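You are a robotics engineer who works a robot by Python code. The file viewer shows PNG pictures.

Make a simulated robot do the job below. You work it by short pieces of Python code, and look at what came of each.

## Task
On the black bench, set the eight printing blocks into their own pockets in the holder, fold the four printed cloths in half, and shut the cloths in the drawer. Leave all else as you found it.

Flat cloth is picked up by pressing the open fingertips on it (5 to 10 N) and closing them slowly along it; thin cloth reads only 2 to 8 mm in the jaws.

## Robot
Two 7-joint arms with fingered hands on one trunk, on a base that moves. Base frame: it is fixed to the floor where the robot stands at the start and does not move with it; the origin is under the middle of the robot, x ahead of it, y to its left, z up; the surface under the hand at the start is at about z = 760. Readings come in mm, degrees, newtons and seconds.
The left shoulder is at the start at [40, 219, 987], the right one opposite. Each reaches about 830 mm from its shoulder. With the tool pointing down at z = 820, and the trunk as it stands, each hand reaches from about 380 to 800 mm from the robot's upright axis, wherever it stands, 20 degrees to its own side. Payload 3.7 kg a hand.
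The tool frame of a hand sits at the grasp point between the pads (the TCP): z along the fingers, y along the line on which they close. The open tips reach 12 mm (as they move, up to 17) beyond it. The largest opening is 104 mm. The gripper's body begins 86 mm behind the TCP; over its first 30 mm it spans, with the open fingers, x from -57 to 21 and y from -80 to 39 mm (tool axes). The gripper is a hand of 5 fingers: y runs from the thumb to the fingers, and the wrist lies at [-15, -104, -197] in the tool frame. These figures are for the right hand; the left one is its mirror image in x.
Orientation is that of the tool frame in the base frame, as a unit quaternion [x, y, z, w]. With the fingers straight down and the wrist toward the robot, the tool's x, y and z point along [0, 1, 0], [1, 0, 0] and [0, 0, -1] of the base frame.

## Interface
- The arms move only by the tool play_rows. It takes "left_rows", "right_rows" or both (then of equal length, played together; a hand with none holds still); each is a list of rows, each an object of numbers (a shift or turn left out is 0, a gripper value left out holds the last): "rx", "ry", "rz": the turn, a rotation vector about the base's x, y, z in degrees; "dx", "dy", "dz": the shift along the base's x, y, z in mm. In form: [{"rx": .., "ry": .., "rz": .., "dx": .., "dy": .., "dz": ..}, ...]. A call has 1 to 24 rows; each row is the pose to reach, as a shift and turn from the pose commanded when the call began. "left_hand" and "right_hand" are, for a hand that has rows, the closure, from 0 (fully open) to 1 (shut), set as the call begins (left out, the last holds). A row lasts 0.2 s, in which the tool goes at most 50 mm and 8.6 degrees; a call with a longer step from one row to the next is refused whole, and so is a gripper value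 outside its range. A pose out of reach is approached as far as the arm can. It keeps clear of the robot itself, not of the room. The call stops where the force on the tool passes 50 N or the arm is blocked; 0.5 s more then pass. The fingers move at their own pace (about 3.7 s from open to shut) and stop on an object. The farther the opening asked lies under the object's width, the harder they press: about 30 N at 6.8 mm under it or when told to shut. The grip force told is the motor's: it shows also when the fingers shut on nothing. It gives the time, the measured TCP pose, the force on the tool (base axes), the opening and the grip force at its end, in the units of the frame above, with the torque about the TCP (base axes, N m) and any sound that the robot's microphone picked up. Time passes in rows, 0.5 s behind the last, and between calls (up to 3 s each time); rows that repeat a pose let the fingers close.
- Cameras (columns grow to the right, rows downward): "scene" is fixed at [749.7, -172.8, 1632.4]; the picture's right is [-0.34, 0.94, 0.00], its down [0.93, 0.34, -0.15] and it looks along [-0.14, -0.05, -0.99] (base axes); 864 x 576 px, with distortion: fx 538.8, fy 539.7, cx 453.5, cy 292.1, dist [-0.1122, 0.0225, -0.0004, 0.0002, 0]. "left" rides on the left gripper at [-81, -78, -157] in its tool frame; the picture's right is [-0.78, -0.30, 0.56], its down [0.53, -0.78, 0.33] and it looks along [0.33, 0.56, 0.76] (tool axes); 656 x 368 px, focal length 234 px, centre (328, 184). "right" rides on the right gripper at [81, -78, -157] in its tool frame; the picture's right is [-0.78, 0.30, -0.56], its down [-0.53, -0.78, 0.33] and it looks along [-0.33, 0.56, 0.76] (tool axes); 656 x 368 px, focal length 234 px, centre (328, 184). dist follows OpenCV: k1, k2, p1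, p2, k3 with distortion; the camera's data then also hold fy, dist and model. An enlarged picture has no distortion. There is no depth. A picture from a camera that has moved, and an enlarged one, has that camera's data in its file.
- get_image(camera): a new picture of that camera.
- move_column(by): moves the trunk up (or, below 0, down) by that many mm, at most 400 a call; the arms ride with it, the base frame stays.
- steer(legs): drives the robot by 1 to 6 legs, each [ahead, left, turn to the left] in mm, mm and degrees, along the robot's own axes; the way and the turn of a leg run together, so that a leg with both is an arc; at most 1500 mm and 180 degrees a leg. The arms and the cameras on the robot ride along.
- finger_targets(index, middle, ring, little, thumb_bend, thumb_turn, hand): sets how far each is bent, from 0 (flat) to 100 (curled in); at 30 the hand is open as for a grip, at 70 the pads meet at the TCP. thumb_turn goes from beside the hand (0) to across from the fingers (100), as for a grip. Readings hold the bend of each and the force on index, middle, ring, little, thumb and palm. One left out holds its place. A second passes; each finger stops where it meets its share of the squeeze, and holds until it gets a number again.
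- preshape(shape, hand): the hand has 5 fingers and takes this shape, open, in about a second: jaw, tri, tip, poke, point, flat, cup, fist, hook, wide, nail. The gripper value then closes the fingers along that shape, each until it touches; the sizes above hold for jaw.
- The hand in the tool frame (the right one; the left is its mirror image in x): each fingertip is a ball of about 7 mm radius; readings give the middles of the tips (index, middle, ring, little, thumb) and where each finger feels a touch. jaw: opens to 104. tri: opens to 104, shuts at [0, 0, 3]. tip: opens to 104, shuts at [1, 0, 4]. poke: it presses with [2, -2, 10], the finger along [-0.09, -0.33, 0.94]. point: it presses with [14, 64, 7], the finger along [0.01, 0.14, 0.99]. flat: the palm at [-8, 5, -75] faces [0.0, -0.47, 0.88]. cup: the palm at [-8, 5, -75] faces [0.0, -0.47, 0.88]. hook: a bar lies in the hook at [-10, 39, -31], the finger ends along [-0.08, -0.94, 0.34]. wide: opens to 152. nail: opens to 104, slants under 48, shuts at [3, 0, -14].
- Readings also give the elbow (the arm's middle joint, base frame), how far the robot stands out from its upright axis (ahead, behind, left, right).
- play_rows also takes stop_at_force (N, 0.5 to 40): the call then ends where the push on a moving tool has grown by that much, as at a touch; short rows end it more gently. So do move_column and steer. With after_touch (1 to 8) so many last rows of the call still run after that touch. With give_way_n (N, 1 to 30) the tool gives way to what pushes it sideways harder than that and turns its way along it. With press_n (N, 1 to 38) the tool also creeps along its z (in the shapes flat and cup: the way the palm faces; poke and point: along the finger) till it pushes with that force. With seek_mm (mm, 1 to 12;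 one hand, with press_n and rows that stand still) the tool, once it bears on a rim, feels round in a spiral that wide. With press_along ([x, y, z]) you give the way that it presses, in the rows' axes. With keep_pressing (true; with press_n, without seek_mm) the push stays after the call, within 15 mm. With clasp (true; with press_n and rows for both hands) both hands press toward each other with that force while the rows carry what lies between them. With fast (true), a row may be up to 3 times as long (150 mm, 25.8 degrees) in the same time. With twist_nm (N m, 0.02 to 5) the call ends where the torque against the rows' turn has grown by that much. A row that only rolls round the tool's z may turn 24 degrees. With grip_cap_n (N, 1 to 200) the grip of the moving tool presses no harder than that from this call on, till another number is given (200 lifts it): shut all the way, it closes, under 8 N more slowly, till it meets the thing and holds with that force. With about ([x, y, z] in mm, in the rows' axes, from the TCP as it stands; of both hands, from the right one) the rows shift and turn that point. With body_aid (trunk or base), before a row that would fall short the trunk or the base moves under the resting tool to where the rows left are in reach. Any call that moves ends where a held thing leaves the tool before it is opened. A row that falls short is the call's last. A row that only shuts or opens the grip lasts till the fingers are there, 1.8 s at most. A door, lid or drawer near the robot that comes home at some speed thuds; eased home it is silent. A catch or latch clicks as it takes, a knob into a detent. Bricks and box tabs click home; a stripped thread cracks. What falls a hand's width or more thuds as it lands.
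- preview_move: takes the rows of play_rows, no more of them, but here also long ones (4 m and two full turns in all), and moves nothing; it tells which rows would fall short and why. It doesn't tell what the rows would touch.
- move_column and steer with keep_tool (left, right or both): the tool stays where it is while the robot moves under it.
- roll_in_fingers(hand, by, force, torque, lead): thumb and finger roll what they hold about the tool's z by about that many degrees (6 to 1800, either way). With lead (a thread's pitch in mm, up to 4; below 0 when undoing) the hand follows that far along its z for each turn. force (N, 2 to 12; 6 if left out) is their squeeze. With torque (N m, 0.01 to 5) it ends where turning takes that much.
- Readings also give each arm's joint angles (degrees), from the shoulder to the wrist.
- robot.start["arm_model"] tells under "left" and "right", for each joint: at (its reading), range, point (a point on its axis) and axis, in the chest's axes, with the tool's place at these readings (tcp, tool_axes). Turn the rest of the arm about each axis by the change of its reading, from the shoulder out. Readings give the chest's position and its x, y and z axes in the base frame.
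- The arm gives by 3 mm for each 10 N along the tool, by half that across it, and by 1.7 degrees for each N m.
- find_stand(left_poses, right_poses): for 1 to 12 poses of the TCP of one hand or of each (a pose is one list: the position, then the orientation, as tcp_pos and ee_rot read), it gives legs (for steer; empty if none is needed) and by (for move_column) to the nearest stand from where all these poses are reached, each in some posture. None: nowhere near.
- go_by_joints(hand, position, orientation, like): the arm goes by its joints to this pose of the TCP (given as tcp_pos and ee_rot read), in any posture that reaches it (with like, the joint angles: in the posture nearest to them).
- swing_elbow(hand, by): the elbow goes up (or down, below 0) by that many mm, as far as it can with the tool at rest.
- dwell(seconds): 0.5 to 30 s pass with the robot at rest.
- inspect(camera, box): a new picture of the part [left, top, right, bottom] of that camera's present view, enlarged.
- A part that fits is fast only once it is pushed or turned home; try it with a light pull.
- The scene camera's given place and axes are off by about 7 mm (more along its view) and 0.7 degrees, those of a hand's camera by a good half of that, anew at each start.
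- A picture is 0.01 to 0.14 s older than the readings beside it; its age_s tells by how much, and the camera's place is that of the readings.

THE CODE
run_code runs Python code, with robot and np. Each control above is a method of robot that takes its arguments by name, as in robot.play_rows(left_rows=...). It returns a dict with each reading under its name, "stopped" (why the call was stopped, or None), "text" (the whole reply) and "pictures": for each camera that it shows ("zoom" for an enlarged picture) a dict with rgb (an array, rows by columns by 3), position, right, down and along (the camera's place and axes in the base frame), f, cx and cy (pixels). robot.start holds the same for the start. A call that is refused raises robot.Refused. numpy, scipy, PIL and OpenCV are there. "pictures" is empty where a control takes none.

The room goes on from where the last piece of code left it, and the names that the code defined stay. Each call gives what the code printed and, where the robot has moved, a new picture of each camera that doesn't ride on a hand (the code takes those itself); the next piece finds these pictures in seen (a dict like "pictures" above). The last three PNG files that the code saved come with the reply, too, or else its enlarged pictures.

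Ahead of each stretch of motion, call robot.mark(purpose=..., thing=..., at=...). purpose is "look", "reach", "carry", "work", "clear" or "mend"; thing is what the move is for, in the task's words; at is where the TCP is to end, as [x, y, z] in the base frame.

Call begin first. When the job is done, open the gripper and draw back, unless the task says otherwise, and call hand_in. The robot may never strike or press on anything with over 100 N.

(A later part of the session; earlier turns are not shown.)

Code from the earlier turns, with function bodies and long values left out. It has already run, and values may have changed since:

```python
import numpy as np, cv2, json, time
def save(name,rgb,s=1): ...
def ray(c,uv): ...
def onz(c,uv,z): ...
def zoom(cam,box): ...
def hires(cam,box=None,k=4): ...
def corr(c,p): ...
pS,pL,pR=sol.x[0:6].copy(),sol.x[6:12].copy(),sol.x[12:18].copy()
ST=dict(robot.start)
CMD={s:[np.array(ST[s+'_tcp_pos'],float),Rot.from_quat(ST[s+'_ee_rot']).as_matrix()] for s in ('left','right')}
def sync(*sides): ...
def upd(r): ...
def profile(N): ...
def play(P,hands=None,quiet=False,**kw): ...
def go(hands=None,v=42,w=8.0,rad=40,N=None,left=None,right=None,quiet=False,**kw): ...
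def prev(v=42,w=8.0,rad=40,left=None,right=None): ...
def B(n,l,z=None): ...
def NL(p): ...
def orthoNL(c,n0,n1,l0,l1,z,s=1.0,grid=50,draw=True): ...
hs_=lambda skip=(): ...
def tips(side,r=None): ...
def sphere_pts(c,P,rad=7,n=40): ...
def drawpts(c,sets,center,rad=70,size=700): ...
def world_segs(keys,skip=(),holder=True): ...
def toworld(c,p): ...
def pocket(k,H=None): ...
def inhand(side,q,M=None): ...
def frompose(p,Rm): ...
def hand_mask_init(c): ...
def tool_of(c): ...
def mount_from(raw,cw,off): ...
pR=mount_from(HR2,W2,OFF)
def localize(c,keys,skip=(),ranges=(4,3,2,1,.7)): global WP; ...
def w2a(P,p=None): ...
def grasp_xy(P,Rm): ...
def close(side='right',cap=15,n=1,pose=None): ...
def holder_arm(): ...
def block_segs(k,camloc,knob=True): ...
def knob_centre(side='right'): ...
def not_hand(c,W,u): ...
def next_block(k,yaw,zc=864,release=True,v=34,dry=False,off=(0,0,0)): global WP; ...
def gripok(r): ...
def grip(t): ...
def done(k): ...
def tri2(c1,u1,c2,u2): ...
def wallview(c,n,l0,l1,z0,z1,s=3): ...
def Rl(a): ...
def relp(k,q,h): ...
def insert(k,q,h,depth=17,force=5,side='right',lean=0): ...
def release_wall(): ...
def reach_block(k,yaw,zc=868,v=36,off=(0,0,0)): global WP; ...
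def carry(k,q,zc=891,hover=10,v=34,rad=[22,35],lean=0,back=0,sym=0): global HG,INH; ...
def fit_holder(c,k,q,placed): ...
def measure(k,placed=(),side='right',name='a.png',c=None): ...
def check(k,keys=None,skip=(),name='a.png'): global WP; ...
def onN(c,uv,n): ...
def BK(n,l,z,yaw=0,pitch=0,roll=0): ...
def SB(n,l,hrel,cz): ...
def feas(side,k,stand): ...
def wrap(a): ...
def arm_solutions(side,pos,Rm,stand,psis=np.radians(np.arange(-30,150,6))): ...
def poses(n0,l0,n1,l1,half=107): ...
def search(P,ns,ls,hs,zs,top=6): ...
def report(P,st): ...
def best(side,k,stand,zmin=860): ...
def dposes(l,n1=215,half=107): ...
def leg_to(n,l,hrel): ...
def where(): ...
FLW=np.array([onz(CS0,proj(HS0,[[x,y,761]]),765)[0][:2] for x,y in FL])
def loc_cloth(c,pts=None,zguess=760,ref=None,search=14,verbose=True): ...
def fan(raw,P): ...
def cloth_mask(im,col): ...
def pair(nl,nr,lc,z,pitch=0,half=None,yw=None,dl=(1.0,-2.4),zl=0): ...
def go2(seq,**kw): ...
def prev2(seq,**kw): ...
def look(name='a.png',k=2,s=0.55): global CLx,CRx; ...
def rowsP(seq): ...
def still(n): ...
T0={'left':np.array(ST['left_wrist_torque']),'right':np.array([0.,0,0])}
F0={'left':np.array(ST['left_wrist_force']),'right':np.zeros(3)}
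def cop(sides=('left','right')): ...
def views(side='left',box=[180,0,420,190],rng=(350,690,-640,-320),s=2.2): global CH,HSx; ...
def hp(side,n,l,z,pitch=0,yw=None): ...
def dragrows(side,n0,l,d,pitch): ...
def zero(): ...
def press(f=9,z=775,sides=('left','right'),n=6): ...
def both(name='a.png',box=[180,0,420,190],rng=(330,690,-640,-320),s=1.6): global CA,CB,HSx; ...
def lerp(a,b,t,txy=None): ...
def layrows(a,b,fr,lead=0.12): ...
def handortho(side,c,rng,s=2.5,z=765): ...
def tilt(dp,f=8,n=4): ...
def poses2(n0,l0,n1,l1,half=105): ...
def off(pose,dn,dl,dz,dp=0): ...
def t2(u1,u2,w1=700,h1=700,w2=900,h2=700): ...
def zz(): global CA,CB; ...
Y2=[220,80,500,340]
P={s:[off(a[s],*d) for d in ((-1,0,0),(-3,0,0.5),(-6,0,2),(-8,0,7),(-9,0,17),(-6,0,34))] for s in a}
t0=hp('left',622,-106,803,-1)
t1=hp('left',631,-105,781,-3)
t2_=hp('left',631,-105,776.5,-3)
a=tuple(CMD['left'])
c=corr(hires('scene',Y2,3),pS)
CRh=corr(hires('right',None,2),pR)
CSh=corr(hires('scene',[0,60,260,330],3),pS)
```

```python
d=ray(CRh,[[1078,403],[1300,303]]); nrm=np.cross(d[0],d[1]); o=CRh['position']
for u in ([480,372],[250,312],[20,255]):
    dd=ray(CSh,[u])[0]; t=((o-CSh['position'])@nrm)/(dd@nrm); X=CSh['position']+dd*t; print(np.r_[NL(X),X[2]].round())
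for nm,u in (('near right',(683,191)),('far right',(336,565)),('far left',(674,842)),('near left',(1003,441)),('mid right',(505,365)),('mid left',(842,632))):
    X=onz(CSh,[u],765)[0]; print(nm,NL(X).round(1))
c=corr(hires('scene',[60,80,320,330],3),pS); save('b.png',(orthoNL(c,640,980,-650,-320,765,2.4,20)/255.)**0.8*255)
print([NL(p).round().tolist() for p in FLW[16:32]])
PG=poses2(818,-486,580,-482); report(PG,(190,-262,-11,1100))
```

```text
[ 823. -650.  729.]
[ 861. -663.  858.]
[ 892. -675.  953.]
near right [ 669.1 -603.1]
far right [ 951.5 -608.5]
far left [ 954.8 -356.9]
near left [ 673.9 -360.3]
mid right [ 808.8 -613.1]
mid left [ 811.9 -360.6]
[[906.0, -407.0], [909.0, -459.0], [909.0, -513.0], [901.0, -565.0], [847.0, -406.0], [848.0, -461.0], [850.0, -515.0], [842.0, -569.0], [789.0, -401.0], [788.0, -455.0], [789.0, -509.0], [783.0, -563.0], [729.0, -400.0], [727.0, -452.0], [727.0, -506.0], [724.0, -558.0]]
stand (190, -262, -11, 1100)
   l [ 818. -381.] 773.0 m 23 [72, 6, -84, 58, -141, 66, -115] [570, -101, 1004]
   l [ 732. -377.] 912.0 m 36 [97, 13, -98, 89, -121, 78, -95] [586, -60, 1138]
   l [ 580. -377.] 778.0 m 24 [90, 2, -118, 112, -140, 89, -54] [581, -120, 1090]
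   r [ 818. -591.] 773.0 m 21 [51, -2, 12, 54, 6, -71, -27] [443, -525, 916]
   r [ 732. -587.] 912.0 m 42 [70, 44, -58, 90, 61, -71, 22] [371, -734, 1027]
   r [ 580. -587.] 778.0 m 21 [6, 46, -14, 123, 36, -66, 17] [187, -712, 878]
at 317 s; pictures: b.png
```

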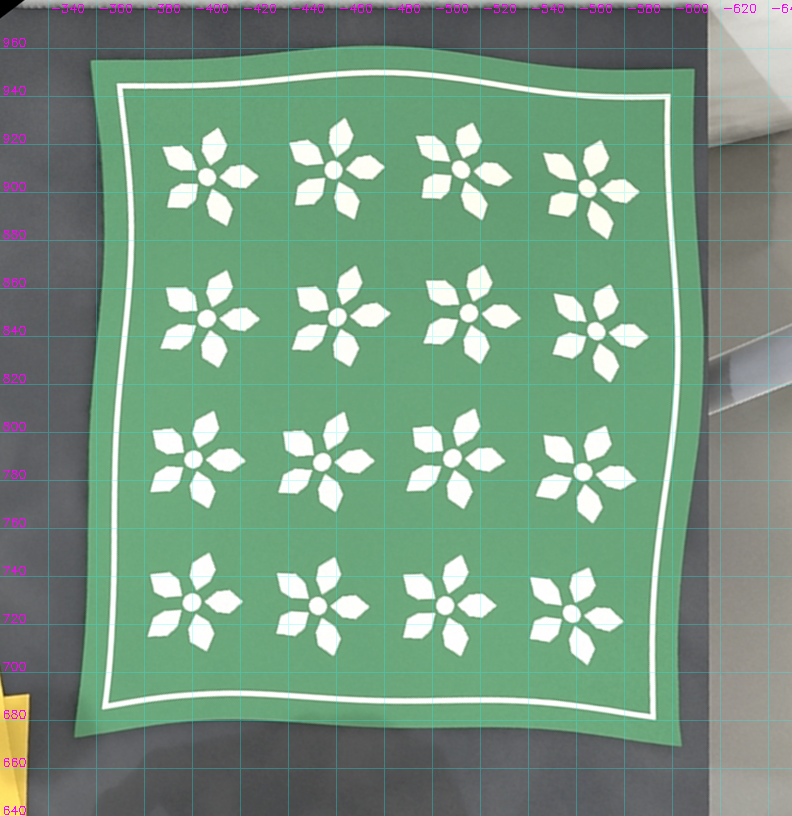

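```python
sync(); a=tuple(CMD['left'])
robot.mark(purpose='clear',thing='yellow printed cloth',at=[float(x) for x in off(a,8,0,42)[0]])
r=play({'left':[off(a,0,0,5),off(a,1,0,18),off(a,5,0,34,1),off(a,8,0,42,2)]},quiet=True); sync()
robot.mark(purpose='reach',thing='green printed cloth',at=[float(x) for x in B(816,-580,775)])
lg=leg_to(188,-262,-11); print(lg)
upd(robot.steer(legs=[lg])); sync(); where()
tg={'left':hp('left',815,-378,822,0.0,yw=9),'right':hp('right',805,-577,822,-0.2,yw=9)}
prev(left=[tg['left']],right=[tg['right']])
```

```text
[55.1, 11.8, -6.6]
base [ 190. -259.] -11.3 chest z 1100.2 out [560.0, 380.0, 520.0, 420.0]
left nlz [ 736.  -167.7  815.8] ypr [-13.8  -0.5  -0.1] F [ 0.2 -0.8  0. ] w 17.9 gf 0.2 ff [0.1, 0.0, 0.0, 0.0, 0.0, 0.0] q [84, 51, -99, 110, -133, 62, -110] el [ 526.  136. 1076.]
right nlz [ 625.3 -368.8  812.2] ypr [ 0.7  7.9 -1.1] F [ 0.1  0.7 -0.6] w 42.2 gf 0.0 ff [0.1, 0.0, 0.0, 0.0, 0.1, 0.1] q [69, 29, -89, 120, 24, -84, 81] el [ 423. -668.  996.]
9 rows: every row is in reach
left fingertips at the last pose, as now bent (base frame): [[679.0, -610.0, 818.0], [666.0, -593.0, 869.0], [671.0, -577.0, 877.0], [675.0, -567.0, 884.0], [652.0, -596.0, 819.0]]
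right fingertips at the last pose, as now bent (base frame): [[625.0, -794.0, 818.0], [593.0, -799.0, 869.0], [587.0, -814.0, 878.0], [585.0, -825.0, 884.0], [569.0, -786.0, 819.0]]
at 320 s; pictures: scene
```

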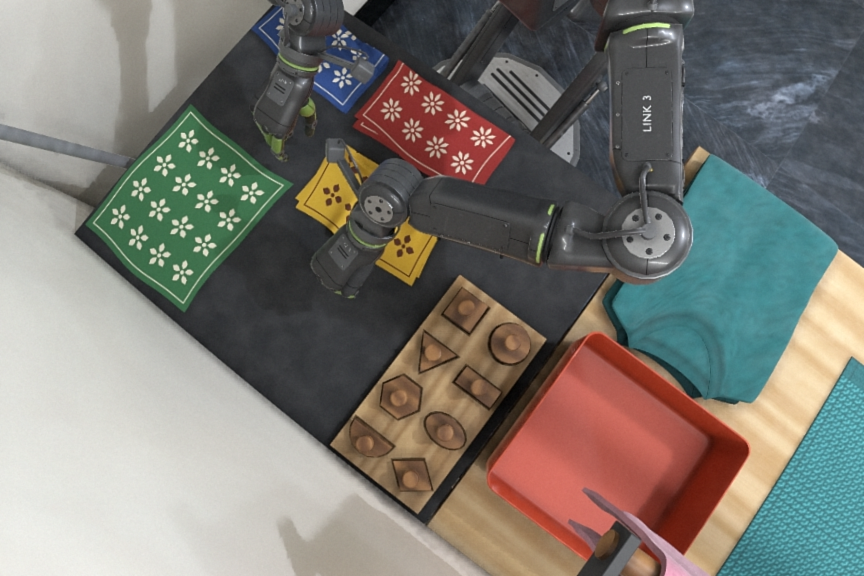

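```python
tg={'left':hp('left',808,-372,812,0.0,yw=9),'right':hp('right',798,-571,812,-0.2,yw=9)}
r=go(left=[tg['left']],right=[tg['right']],hands={'left':0.68,'right':0.68},quiet=True); where()
print(ST['left_fingertips'],ST['right_fingertips'])
look('a.png')
pl,_=loc_cloth(CLx,FLW[16:32]); pr,_=loc_cloth(CRx,FLW[16:32])
CSh=corr(hires('scene',[0,60,260,330],3),pS); save('b.png',CSh['rgb'])
```

```text
base [ 190. -259.] -11.3 chest z 1100.1 out [700.0, 380.0, 320.0, 450.0]
left nlz [ 807.7 -373.1  811.9] ypr [-9.2  0.1  0.1] F [ 0.4 -0.4  0.2] w 33.4 gf 0.0 ff [0.0, 0.0, 0.1, 0.1, 0.0, 0.1] q [83, 10, -96, 68, -130, 65, -108] el [ 585.  -77. 1059.]
right nlz [ 798.3 -571.3  811.7] ypr [ 9.1 -0.2  0.2] F [-0.1  0.2  0. ] w 33.6 gf 0.1 ff [0.0, 0.0, 0.1, 0.0, 0.0, 0.1] q [77, 34, -84, 67, 70, -49, 17] el [ 417. -691. 1041.]
[[-0.4, 23.8, 4.6], [8.9, -4.3, -47.5], [25.2, -7.2, -55.1], [35.9, -8.2, -61.6], [-0.4, -23.2, 2.7]] [[-0.3, 22.9, 4.2], [-8.1, -3.6, -46.7], [-24.6, -7.3, -56.1], [-35.2, -7.6, -62.2], [0.0, -24.6, 2.7]]
15 flowers at [ 823. -479.] world->arm n,l,z [ 5.9  3.7 -4.6] [-0.13  0.06 -0.09] med res 0.12
14 flowers at [ 821. -484.] world->arm n,l,z [ 5.3  2.  -4. ] [ 0.17 -0.36  0.22] med res 0.08
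at 323 s; pictures: scene, a.png, b.png
```

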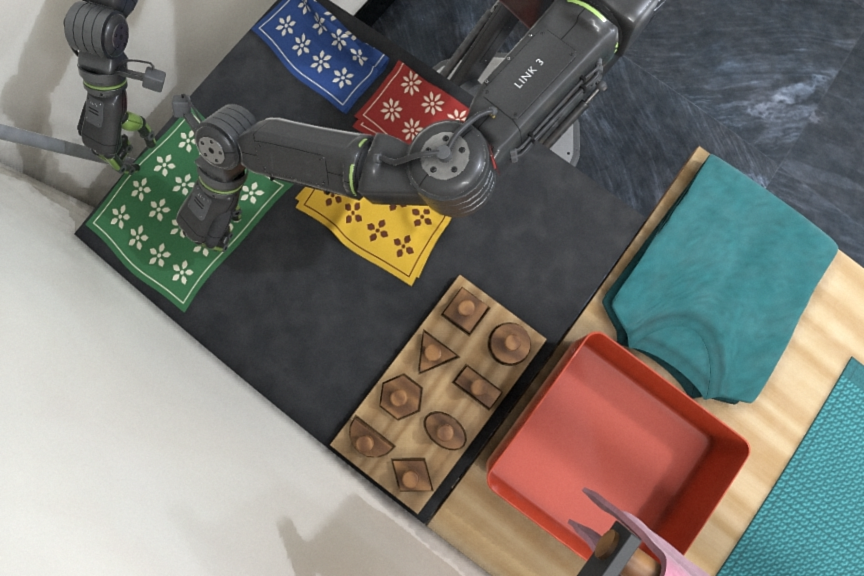

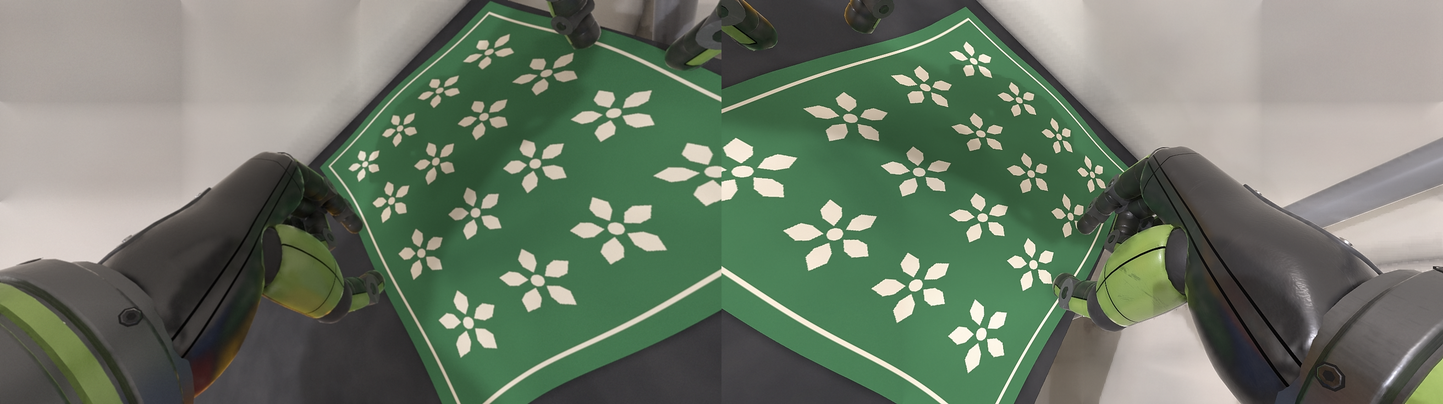

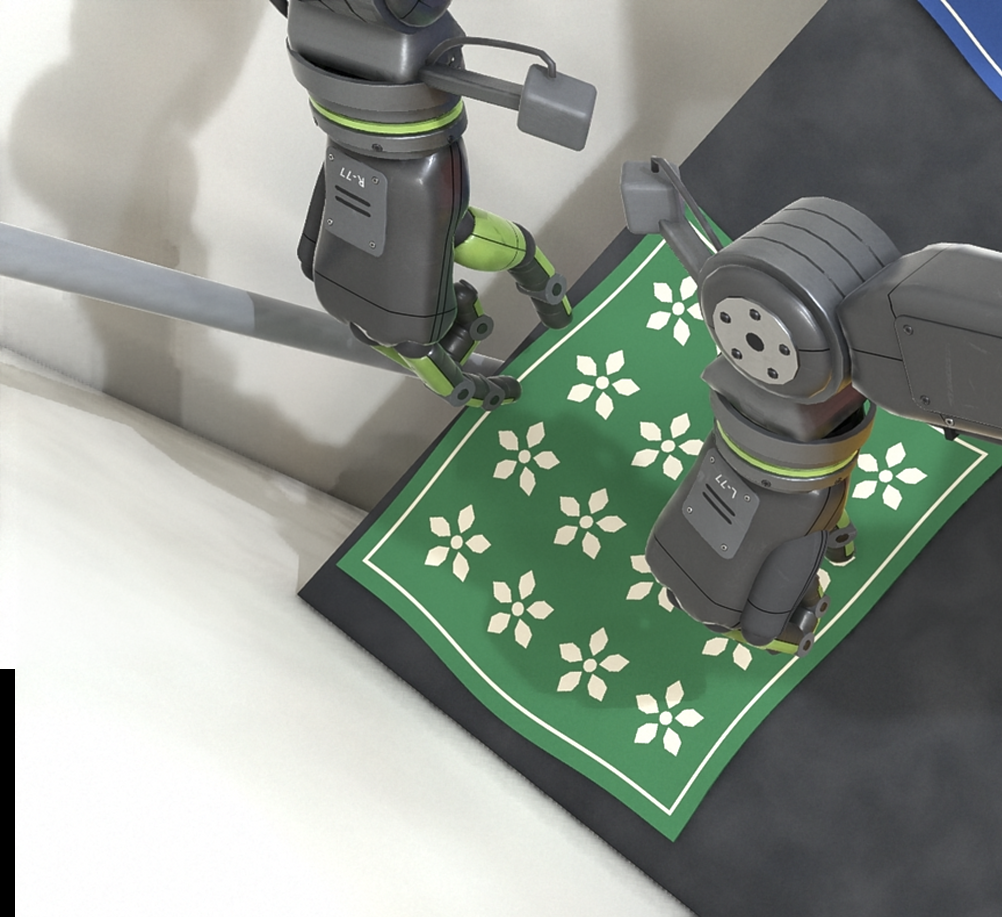

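```python
d=ray(CRx,[[(1305-721.6)/0.55,210/0.55],[(1438-721.6)/0.55,153/0.55]]); nrm=np.cross(d[0],d[1]); o=CRx['position']
for u in ([480,372],[250,312],[20,255]):
    dd=ray(CSh,[u])[0]; t=((o-CSh['position'])@nrm)/(dd@nrm); X=CSh['position']+dd*t; print(np.r_[NL(X),X[2]].round())
d=ray(CLx,[[668/0.55,10/0.55]])[0]; print(np.r_[NL(CLx['position']),CLx['position'][2]].round(),NL(d),d[2])
```

```text
[ 823. -659.  717.]
[ 860. -654.  868.]
[ 888. -652.  974.]
[ 717. -439.  966.] [ 0.34716289 -0.64358012] -0.6821162392305623
at 323 s; pictures: none, as the robot has not moved
```

```python
tg={'left':hp('left',822.5,-379,781,0.0,yw=9),'right':hp('right',817,-576.5,781,-0.3,yw=9)}
r=go(left=[tg['left']],right=[tg['right']],v=16,quiet=True,); where(); zero()
cp=press(8,z=774.5,n=4)
print(ST['left_fingertips'],ST['right_fingertips'])
GB=[60,80,320,330]; GR=(640,980,-650,-320)
both('a.png',box=GB,rng=GR)
```

```text
base [ 190. -259.] -11.3 chest z 1100.1 out [720.0, 380.0, 300.0, 430.0]
left nlz [ 822.5 -378.1  780.8] ypr [-9.1 -0.   0.2] F [ 0.3 -0.3  0.3] w 33.4 gf 0.0 ff [0.0, 0.0, 0.0, 0.1, 0.0, 0.0] q [80, 7, -97, 60, -130, 60, -111] el [ 581.  -95. 1042.]
right nlz [ 817.8 -575.9  780.2] ypr [ 9.1 -0.2  0.2] F [ 0.1  0.3 -0.2] w 33.6 gf 0.1 ff [0.1, 0.0, 0.0, 0.0, 0.0, 0.1] q [74, 29, -83, 57, 73, -46, 10] el [ 431. -669. 1025.]
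base [ 189. -259.] -11.3 chest z 1100.2 out [720.0, 380.0, 300.0, 420.0]
left nlz [ 823.  -378.4  774.8] ypr [-9.1  0.2  0. ] F [-0.3 -0.1  9.6] w 32.5 gf 0.1 ff [0.0, 0.0, 0.0, 0.0, 0.0, 0.0] q [79, 6, -97, 58, -130, 59, -112] el [ 579.  -98. 1038.]
right nlz [ 818.1 -576.6  775.2] ypr [9.1 0.2 0.3] F [-1.5 -0.8  8.9] w 32.1 gf 0.2 ff [1.6, 0.0, 0.0, 0.1, 0.0, 0.0] q [73, 28, -82, 55, 73, -45, 9] el [ 433. -665. 1021.]
left F [-0.5  0.4  9.3] T [0.05 0.05 0.01] centre of pressure n,l [-7.  3.]
right F [-1.9 -0.6  9.1] T [ 0.04 -0.04  0.04] centre of pressure n,l [3. 5.]
[[0.3, 22.8, 3.7], [8.9, -4.3, -47.5], [25.2, -7.2, -55.1], [35.9, -8.2, -61.6], [-0.4, -23.2, 2.7]] [[0.2, 22.2, 4.2], [-8.1, -3.6, -46.7], [-24.6, -7.3, -56.1], [-35.2, -7.6, -62.2], [-0.6, -25.5, 3.1]]
at 326 s; pictures: scene, a.png
```

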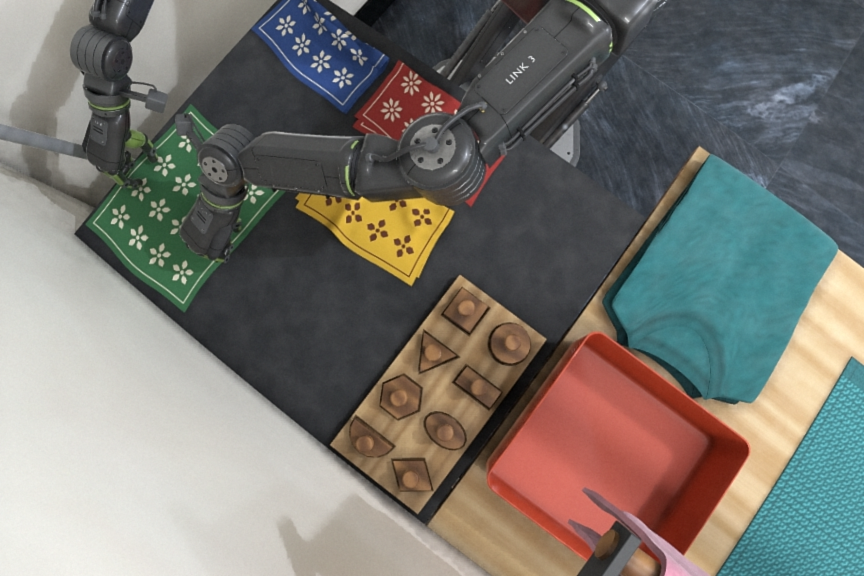

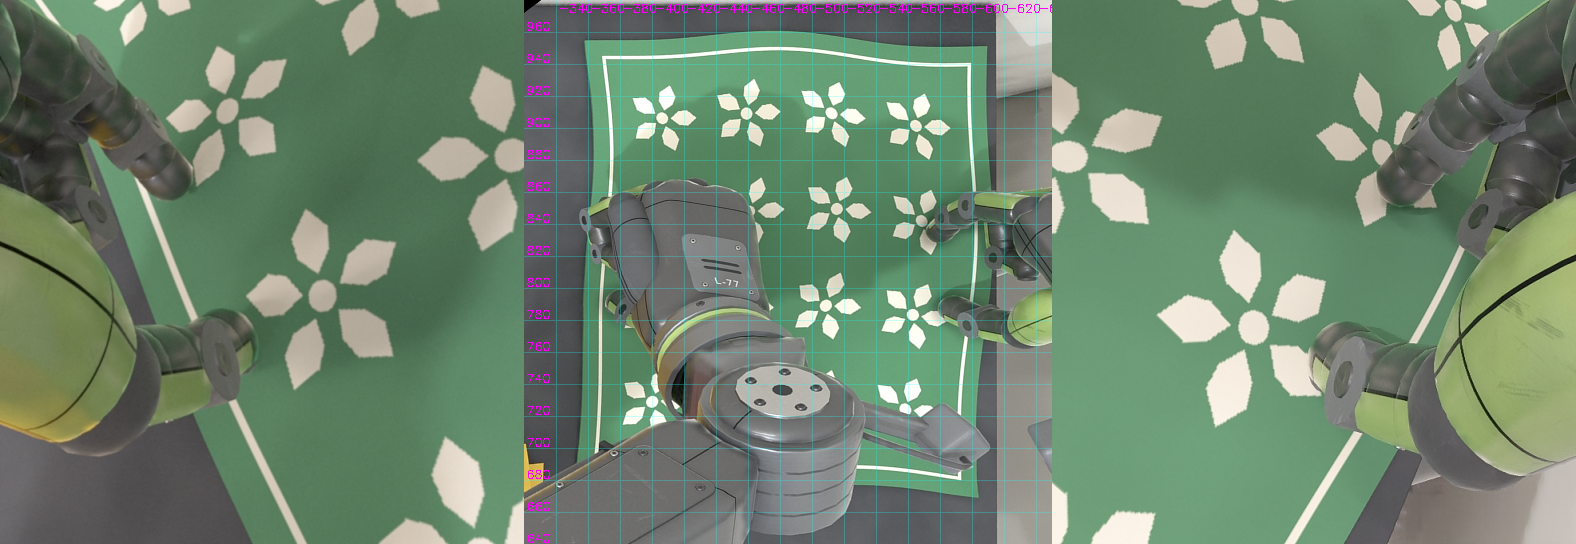

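```python
robot.mark(purpose='work',thing='green printed cloth',at=[float(x) for x in CMD['right'][0]])
a={s:tuple(CMD[s]) for s in CMD}
P={'left':[off(a['left'],0,0,0,d) for d in (-0.2,-0.35,-0.45,-0.5,-0.5)],'right':[off(a['right'],0,0,0,d) for d in (-0.05,-0.15,-0.2,-0.25,-0.25)]}
r=play(P,hands={'left':0.87,'right':0.87},press_n=8.5,grip_cap_n=12,quiet=True); where(); cop()
print(ST['left_fingertips'],ST['right_fingertips'],ST['clock'])
both('a.png',box=GB,rng=GR)
```

```text
base [ 190. -259.] -11.2 chest z 1100.0 out [730.0, 380.0, 300.0, 420.0]
left nlz [ 824.7 -378.8  773.8] ypr [-9.1  0.2  0. ] F [ 0.2 -0.8  0. ] w 12.2 gf 12.2 ff [0.1, 0.0, 0.1, 0.0, 0.0, 0.0] q [79, 6, -97, 58, -130, 59, -111] el [ 579.  -97. 1039.]
right nlz [ 817.5 -577.6  772.9] ypr [ 9.  -0.8  0.3] F [-1.3  0.4  1.4] w 12.9 gf 11.9 ff [0.1, 0.1, 0.0, 0.0, 0.0, 0.1] q [74, 28, -82, 55, 73, -46, 9] el [ 433. -665. 1021.]
STOPPED stopped in row 5 (right hand): the held thing left the tool; the commanded pose is now the measured one
left F [-0.2 -0.4 -0.3] T [ 0.04 -0.05  0.03] centre of pressure n,l [ 73. 117.]
right F [-1.3  0.5  1.6] T [-0.04  0.01 -0.01] centre of pressure n,l [ -2. -24.]
[[-3.4, 2.9, 1.2], [7.3, -2.5, -52.8], [25.2, -6.8, -60.9], [36.2, -9.0, -67.5], [-1.6, -6.9, -0.6]] [[2.7, 4.1, 0.9], [-8.7, -3.8, -51.5], [-24.7, -5.7, -58.7], [-35.8, -7.9, -65.4], [1.4, -7.5, 1.2]] 327.4
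at 328 s; pictures: scene, a.png
```

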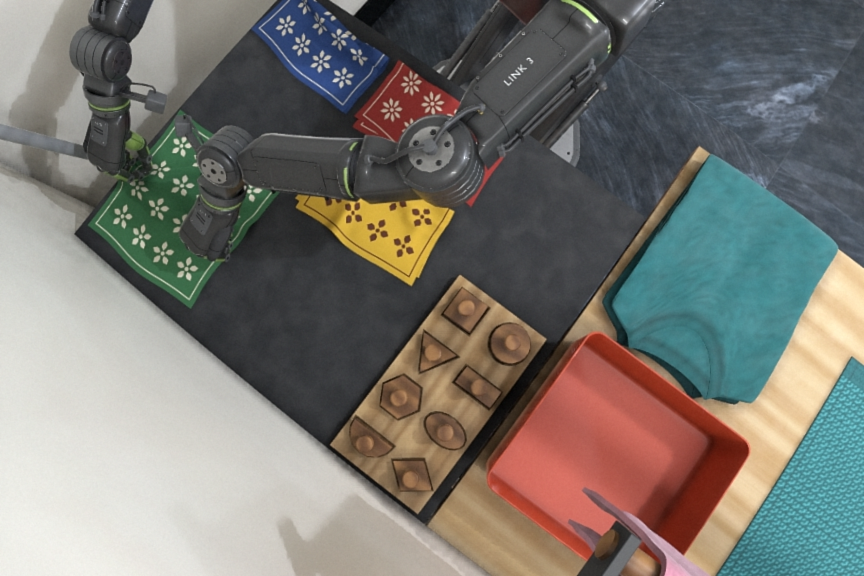

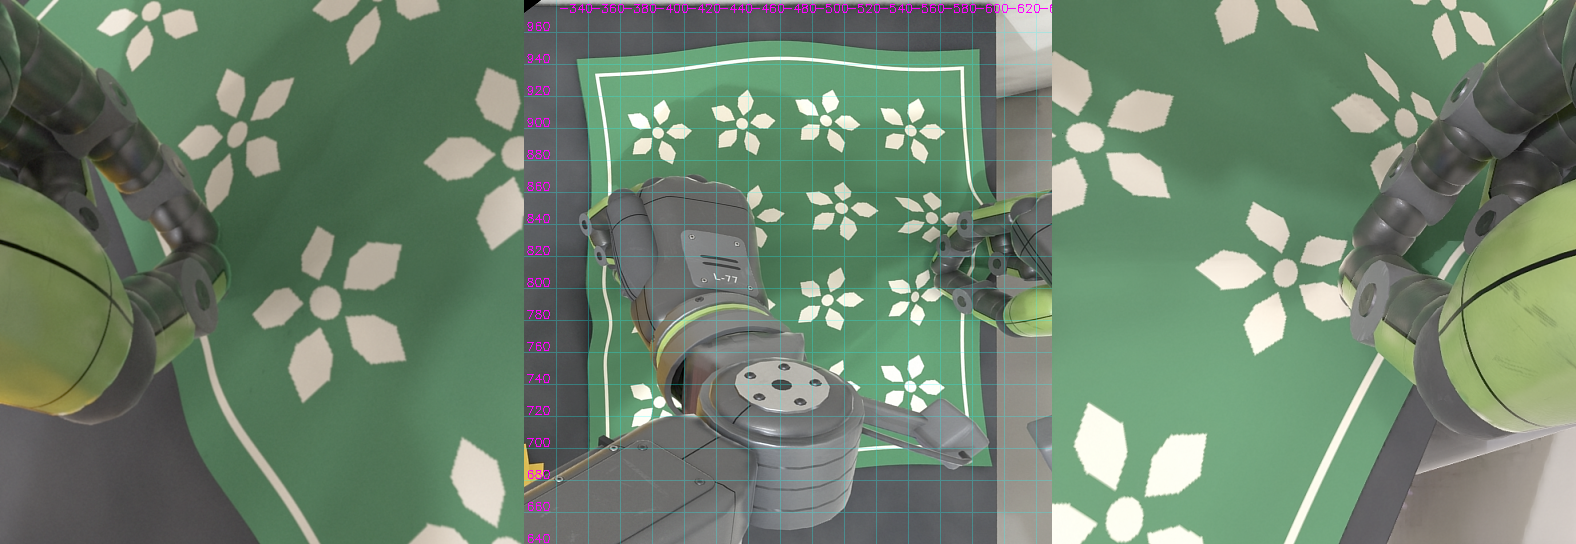

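```python
sync(); a={s:tuple(CMD[s]) for s in CMD}
robot.mark(purpose='mend',thing='green printed cloth',at=[float(x) for x in B(840,-571,776)])
r=play({s:[off(a[s],0,0,6),off(a[s],0,0,17)] for s in a},quiet=True)
a={s:tuple(CMD[s]) for s in CMD}
tg={'left':hp('left',826,-376.5,802,2,yw=9),'right':hp('right',836,-571,802,2,yw=9)}
r=play({s:[lerp(a[s],tg[s],tz,t) for tz,t in ((0.7,0.1),(1,0.3),(1,0.55),(1,0.8),(1,0.95),(1,1),(1,1),(1,1))] for s in a},hands={'left':0.43,'right':0.46},quiet=True); where()
print(ST['left_fingertips'],ST['right_fingertips'],ST['clock'])
both('a.png',box=GB,rng=GR); look('b.png')
```

```text
base [ 190. -259.] -11.3 chest z 1100.1 out [750.0, 380.0, 310.0, 420.0]
left nlz [ 826.  -376.4  801.9] ypr [-9.1  1.9  0.4] F [ 0.2 -0.4  0.2] w 58.7 gf 0.0 ff [0.0, 0.0, 0.0, 0.0, 0.0, 0.0] q [82, 8, -97, 63, -131, 62, -110] el [ 583.  -88. 1054.]
right nlz [ 836.5 -571.4  802. ] ypr [ 8.8  1.7 -0.4] F [ 0.   0.  -0.3] w 54.7 gf 0.0 ff [0.0, 0.1, 0.1, 0.0, 0.1, 0.0] q [76, 27, -81, 54, 72, -46, 9] el [ 441. -659. 1031.]
[[-0.6, 36.9, 4.2], [8.2, -3.0, -46.4], [25.3, -7.1, -56.0], [36.0, -8.9, -61.3], [-0.2, -38.0, 3.5]] [[0.0, 34.8, 3.8], [-7.2, -3.2, -47.8], [-24.7, -6.3, -55.3], [-36.1, -8.0, -61.0], [-0.1, -36.4, 2.6]] 330.2
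at 330 s; pictures: scene, a.png, b.png
```

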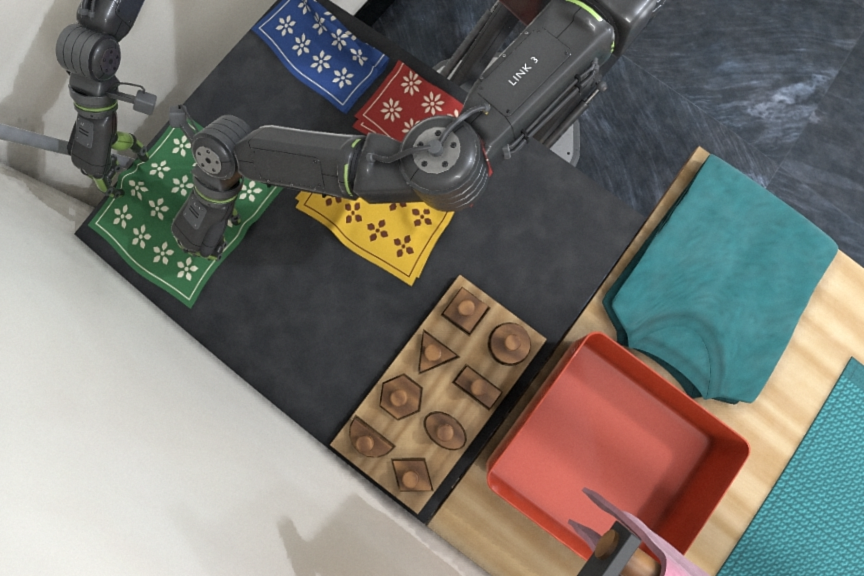

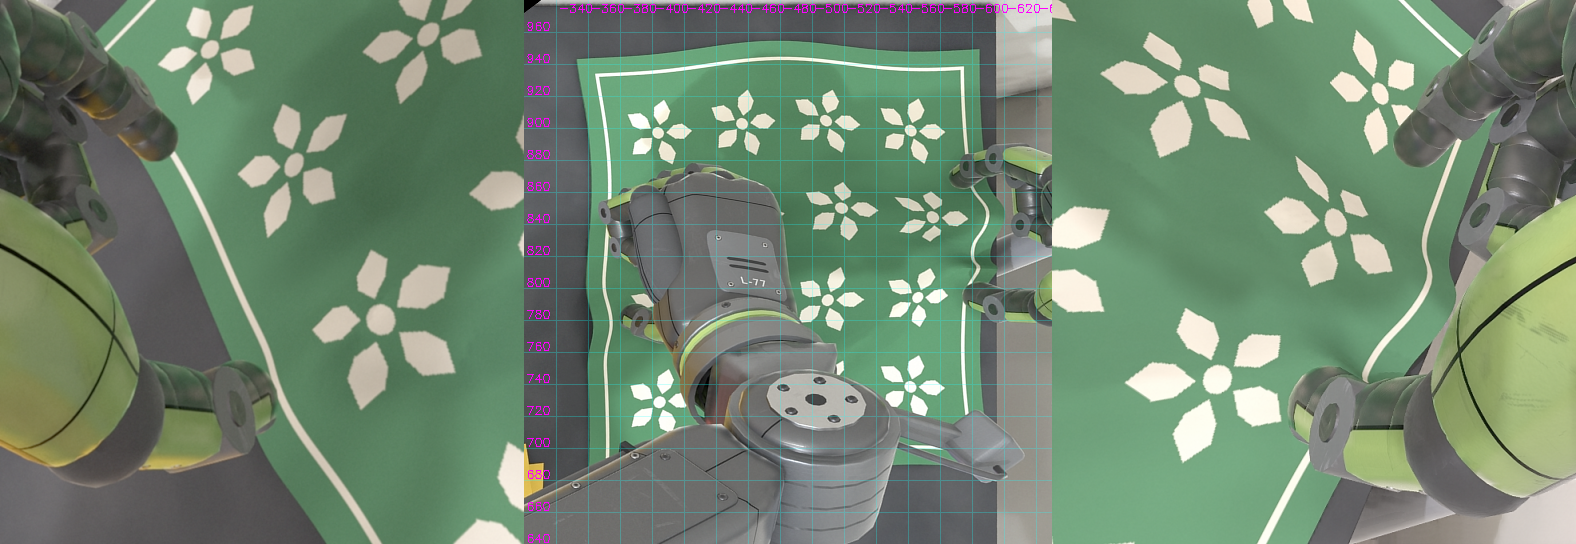

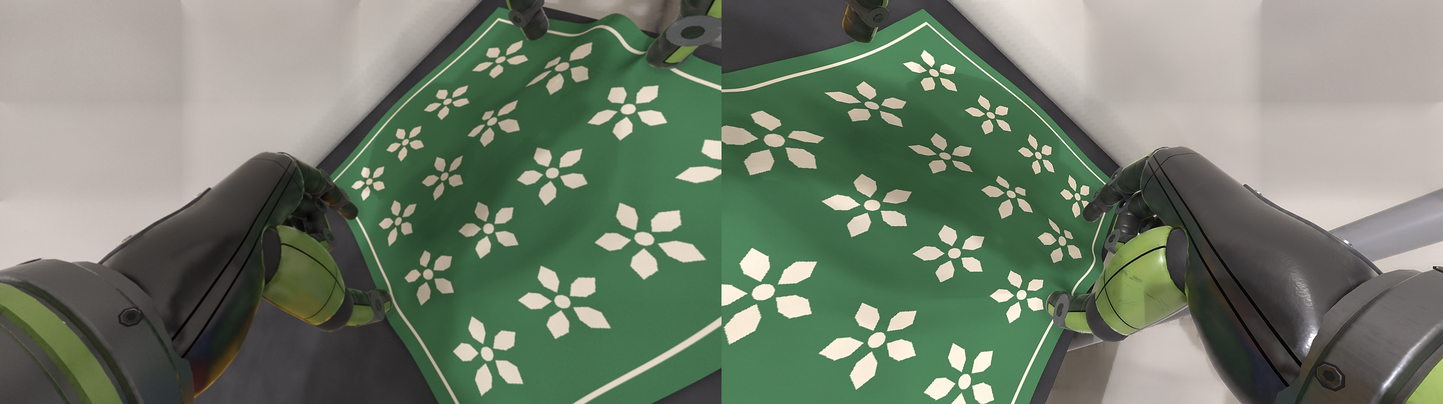

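```python
tg={'left':hp('left',826,-381,782,2.2,yw=11),'right':hp('right',831.5,-572,782,2.0,yw=11)}
r=go(left=[tg['left']],right=[tg['right']],v=12,quiet=True); zero()
cp=press(6,z=776,n=3)
robot.mark(purpose='work',thing='green printed cloth',at=[float(x) for x in CMD['right'][0]])
r=play(still(7),hands={'left':0.76,'right':0.76},press_n=6,grip_cap_n=12,quiet=True); where(); cop()
print(ST['left_fingertips'],ST['right_fingertips'],ST['clock'])
both('a.png',box=GB,rng=GR)
def zz2(bl=[380,0,560,100],br=[60,0,240,100]):
    A=corr(hires('left',bl,4),pL); Bc=corr(hires('right',br,4),pR)
    save('b.png',(np.hstack([cv2.resize(A['rgb'],(800,444)),cv2.resize(Bc['rgb'],(800,444))])/255.)**0.7*255)
zz2([470,0,650,100],[10,0,190,100])
```

```text
base [ 190. -259.] -11.3 chest z 1100.2 out [740.0, 380.0, 300.0, 410.0]
left nlz [ 826.3 -381.5  775.5] ypr [-11.    1.9   0.1] F [0.1 0.  6.9] w 59.9 gf 0.0 ff [0.1, 0.0, 0.1, 0.1, 0.1, 0.0] q [79, 6, -98, 59, -132, 57, -111] el [ 579.  -96. 1039.]
right nlz [ 832.9 -571.5  776.3] ypr [10.9  2.  -0.4] F [-1.9 -0.4  7.5] w 56.0 gf 0.1 ff [0.1, 0.1, 0.1, 0.1, 0.0, 0.0] q [73, 26, -80, 51, 73, -43, 4] el [ 439. -654. 1016.]
left F [-0.1  0.5  7. ] T [0.13 0.21 0.  ] centre of pressure n,l [-34.   9.]
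right F [-1.7  0.1  7.7] T [ 0.01  0.23 -0.01] centre of pressure n,l [-29.  -8.]
base [ 190. -259.] -11.3 chest z 1100.0 out [740.0, 380.0, 300.0, 420.0]
left nlz [ 825.4 -381.5  774.5] ypr [-11.    1.7   0.2] F [-0.3 -0.3  0.4] w 15.2 gf 12.0 ff [0.0, 0.1, 0.1, 0.0, 0.0, 0.1] q [79, 6, -98, 59, -132, 58, -111] el [ 579.  -95. 1039.]
right nlz [ 832.6 -571.4  774.3] ypr [10.9  2.2 -0.3] F [-0.3  0.4  2.1] w 14.8 gf 3.9 ff [0.0, 0.0, 0.0, 0.0, 0.0, 0.1] q [72, 26, -80, 52, 73, -43, 5] el [ 438. -657. 1015.]
STOPPED stopped in row 1 (left hand): the held thing left the tool; the commanded pose is now the measured one
left F [-0.6  0.3  0.5] T [-0.   -0.05  0.03] centre of pressure n,l [92. 21.]
right F [0.  0.4 2.3] T [0.03 0.03 0.01] centre of pressure n,l [-16.   7.]
[[-2.8, 3.7, 0.9], [8.7, -2.9, -49.4], [25.1, -7.5, -57.7], [36.3, -7.8, -63.9], [-0.6, -12.4, 0.5]] [[1.7, 7.4, 1.7], [-8.1, -2.0, -57.8], [-24.4, -6.1, -63.1], [-36.6, -7.9, -68.8], [1.1, -10.6, 0.6]] 334.2
at 334 s; pictures: scene, a.png, b.png
```

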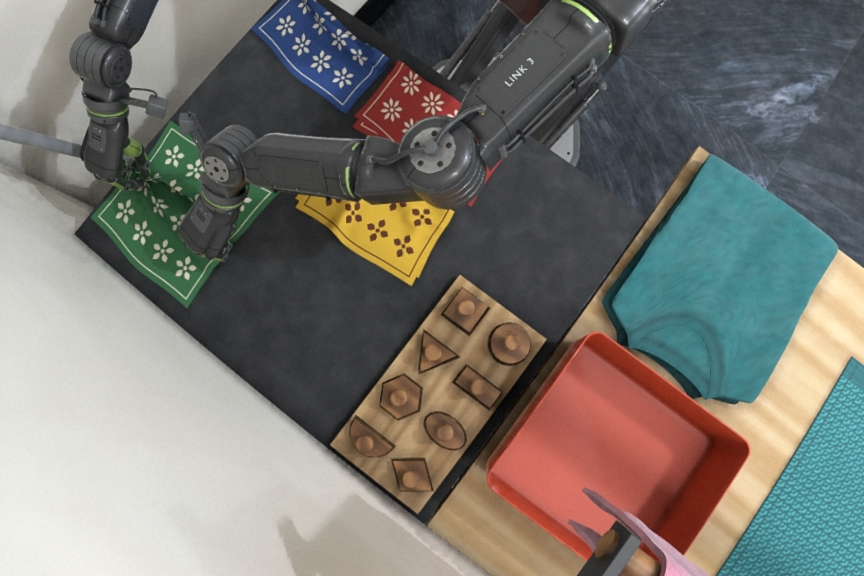

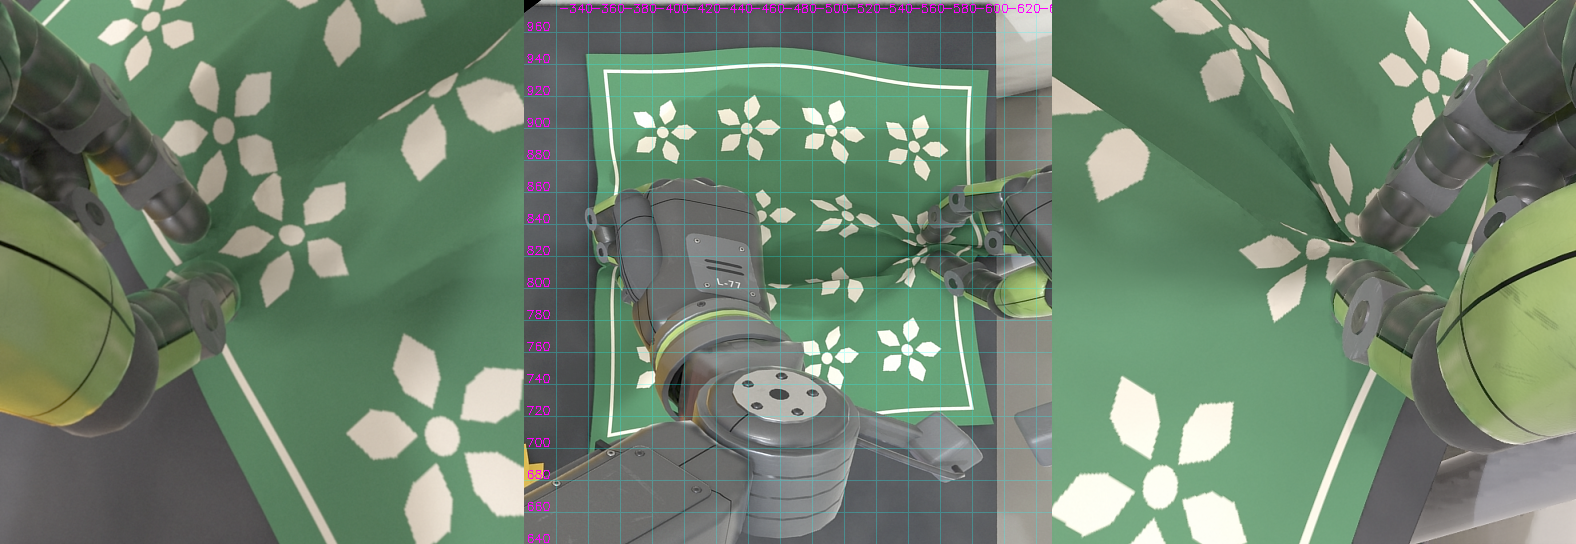

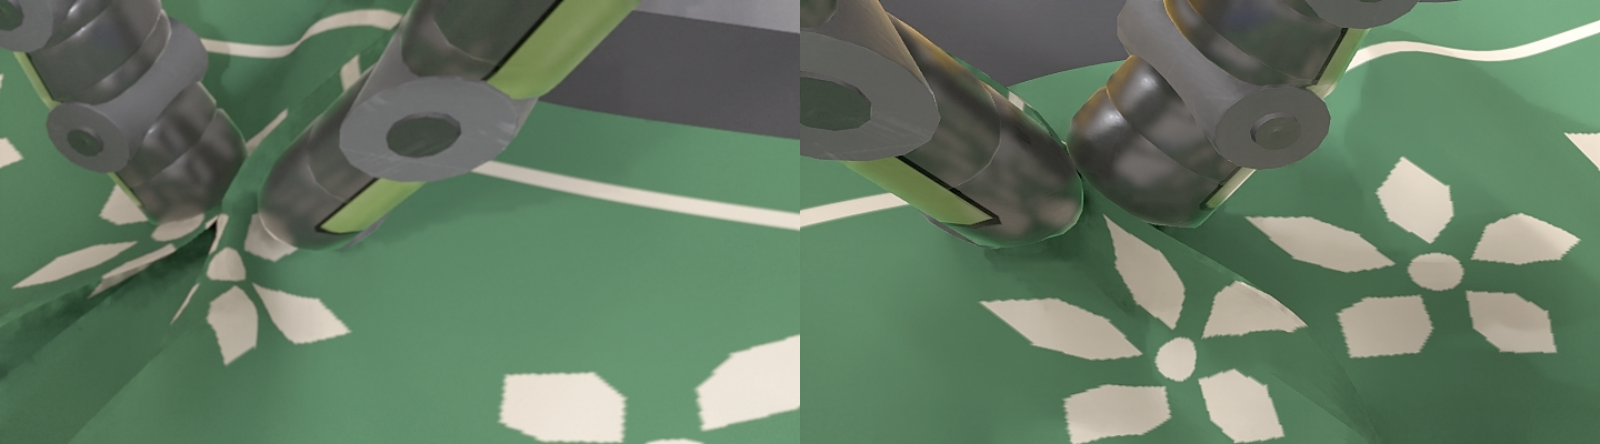

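```python
A=corr(zoom('left',[310,205,400,270]),pL); Bc=corr(zoom('right',[75,15,145,65]),pR); C_=corr(zoom('right',[256,205,346,270]),pR); D_=corr(zoom('left',[490,10,570,70]),pL)
f=lambda c: cv2.resize((c['rgb']/255.)**0.6*255,(800,449))
save('b.png',np.vstack([np.hstack([f(A),f(Bc)]),np.hstack([f(C_),f(D_)])]))
```

```text
at 334 s; pictures: b.png
```

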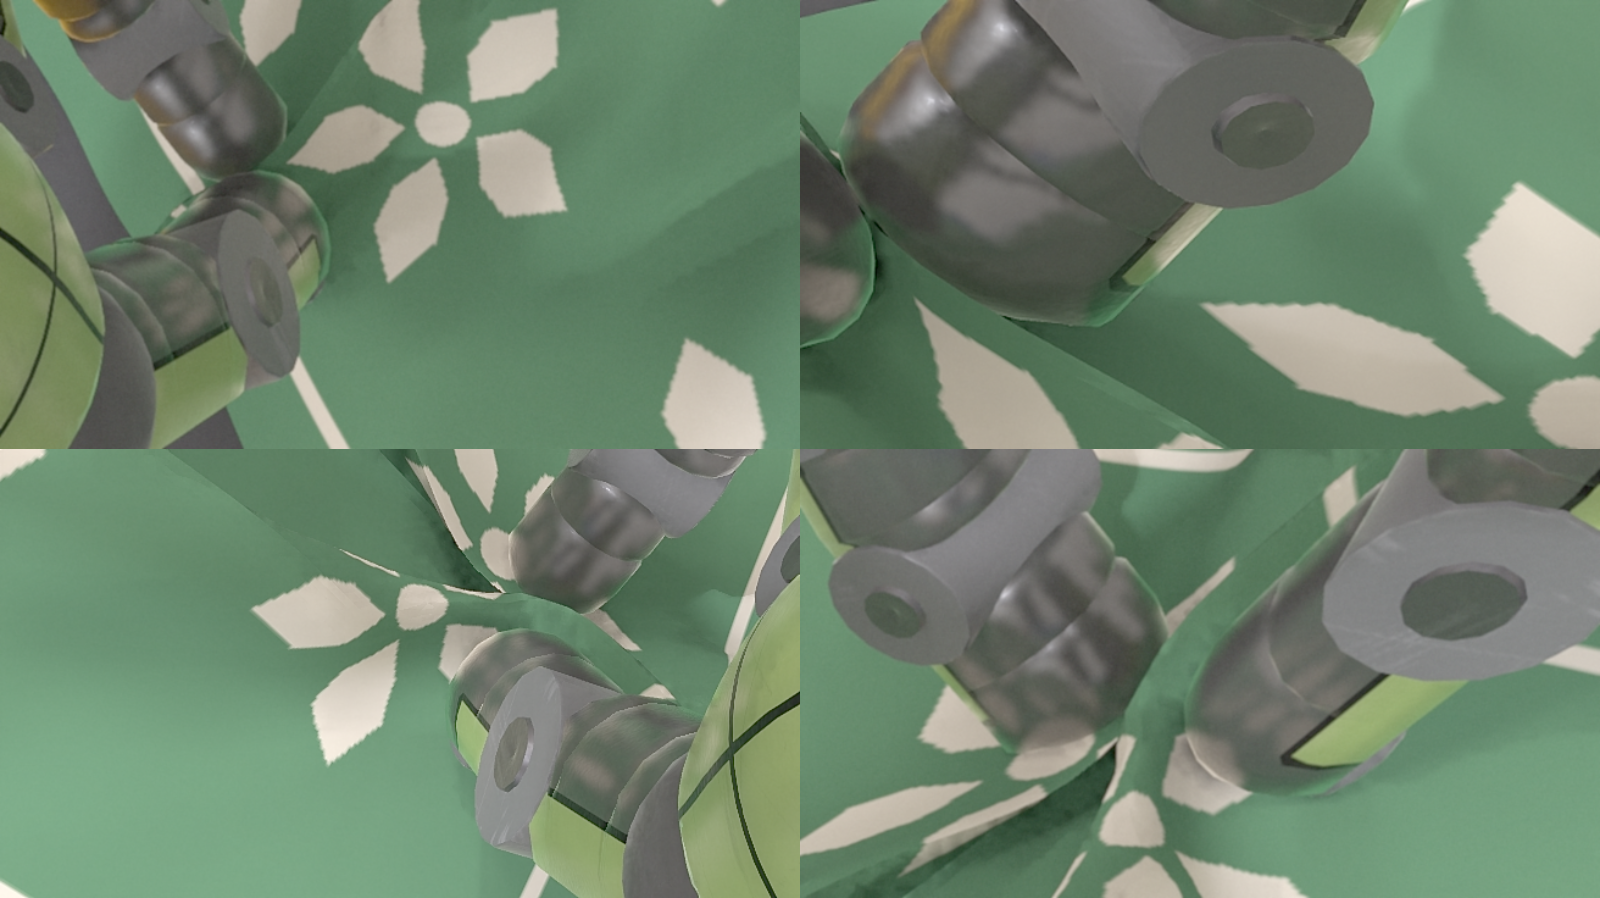

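```python
sync(); a={s:tuple(CMD[s]) for s in CMD}
robot.mark(purpose='mend',thing='green printed cloth',at=[float(x) for x in B(812,-381,775)])
r=play({'left':[off(a['left'],0,0,4),off(a['left'],0,0,10),off(a['left'],0,0,12)],'right':[a['right']]*3},hands={'right':1.0},grip_cap_n=12,quiet=True); where()
a=tuple(CMD['left']); t0=hp('left',832,-382,787,2.2,yw=11); t1=hp('left',832,-382,781,2.2,yw=11)
r=play({'left':[lerp(a,t0,0.4),lerp(a,t0,0.85),t0,lerp(t0,t1,0.6),t1]},hands={'left':0.77},quiet=True); where()
F0['left']=np.array(ST['left_wrist_force']); T0['left']=np.array(ST['left_wrist_torque'])
print(ST['left_fingertips'],ST['right_fingertips'],ST['clock'])
def zl():
    A=corr(hires('left',[295,170,425,290],5),pL); Bc=corr(hires('right',[10,0,190,100],4),pR)
    save('b.png',(np.hstack([cv2.resize(A['rgb'],(600,554)),cv2.resize(Bc['rgb'],(997,554))])/255.)**0.65*255)
zl()
```

```text
base [ 189. -259.] -11.3 chest z 1100.0 out [740.0, 380.0, 310.0, 420.0]
left nlz [ 825.8 -381.2  786.4] ypr [-11.    1.9   0.2] F [ 0.4 -0.5  0. ] w 4.6 gf 1.4 ff [0.0, 0.0, 0.0, 0.0, 0.0, 0.0] q [80, 7, -98, 60, -131, 59, -111] el [ 581.  -93. 1046.]
right nlz [ 832.4 -571.3  774.8] ypr [10.9  2.2 -0.3] F [-0.6  0.6  3.6] w 7.8 gf 12.3 ff [0.1, 0.1, 0.1, 0.0, 0.0, 0.0] q [72, 26, -80, 52, 73, -43, 5] el [ 438. -657. 1015.]
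base [ 190. -259.] -11.3 chest z 1100.0 out [740.0, 380.0, 300.0, 410.0]
left nlz [ 832.5 -381.4  781.4] ypr [-11.    2.4   0.3] F [ 0.5 -0.6  0.3] w 22.4 gf 0.1 ff [0.0, 0.0, 0.0, 0.0, 0.0, 0.1] q [80, 6, -98, 58, -131, 57, -112] el [ 580.  -97. 1042.]
right nlz [ 832.3 -570.2  775.4] ypr [10.9  2.2 -0.3] F [-2.3  1.2  4.3] w 3.2 gf 11.5 ff [0.0, 0.0, 0.0, 0.1, 0.1, 0.0] q [72, 26, -80, 52, 73, -43, 5] el [ 438. -657. 1016.]
[[-0.2, 18.4, 3.8], [8.9, -3.1, -46.9], [24.9, -7.2, -54.3], [36.3, -8.1, -61.3], [-0.4, -19.8, 2.7]] [[1.6, 4.8, 2.9], [-8.5, -1.7, -58.4], [-25.3, -5.1, -64.8], [-36.7, -5.8, -69.8], [0.6, -9.9, 2.2]] 336.8
at 337 s; pictures: scene, b.png
```

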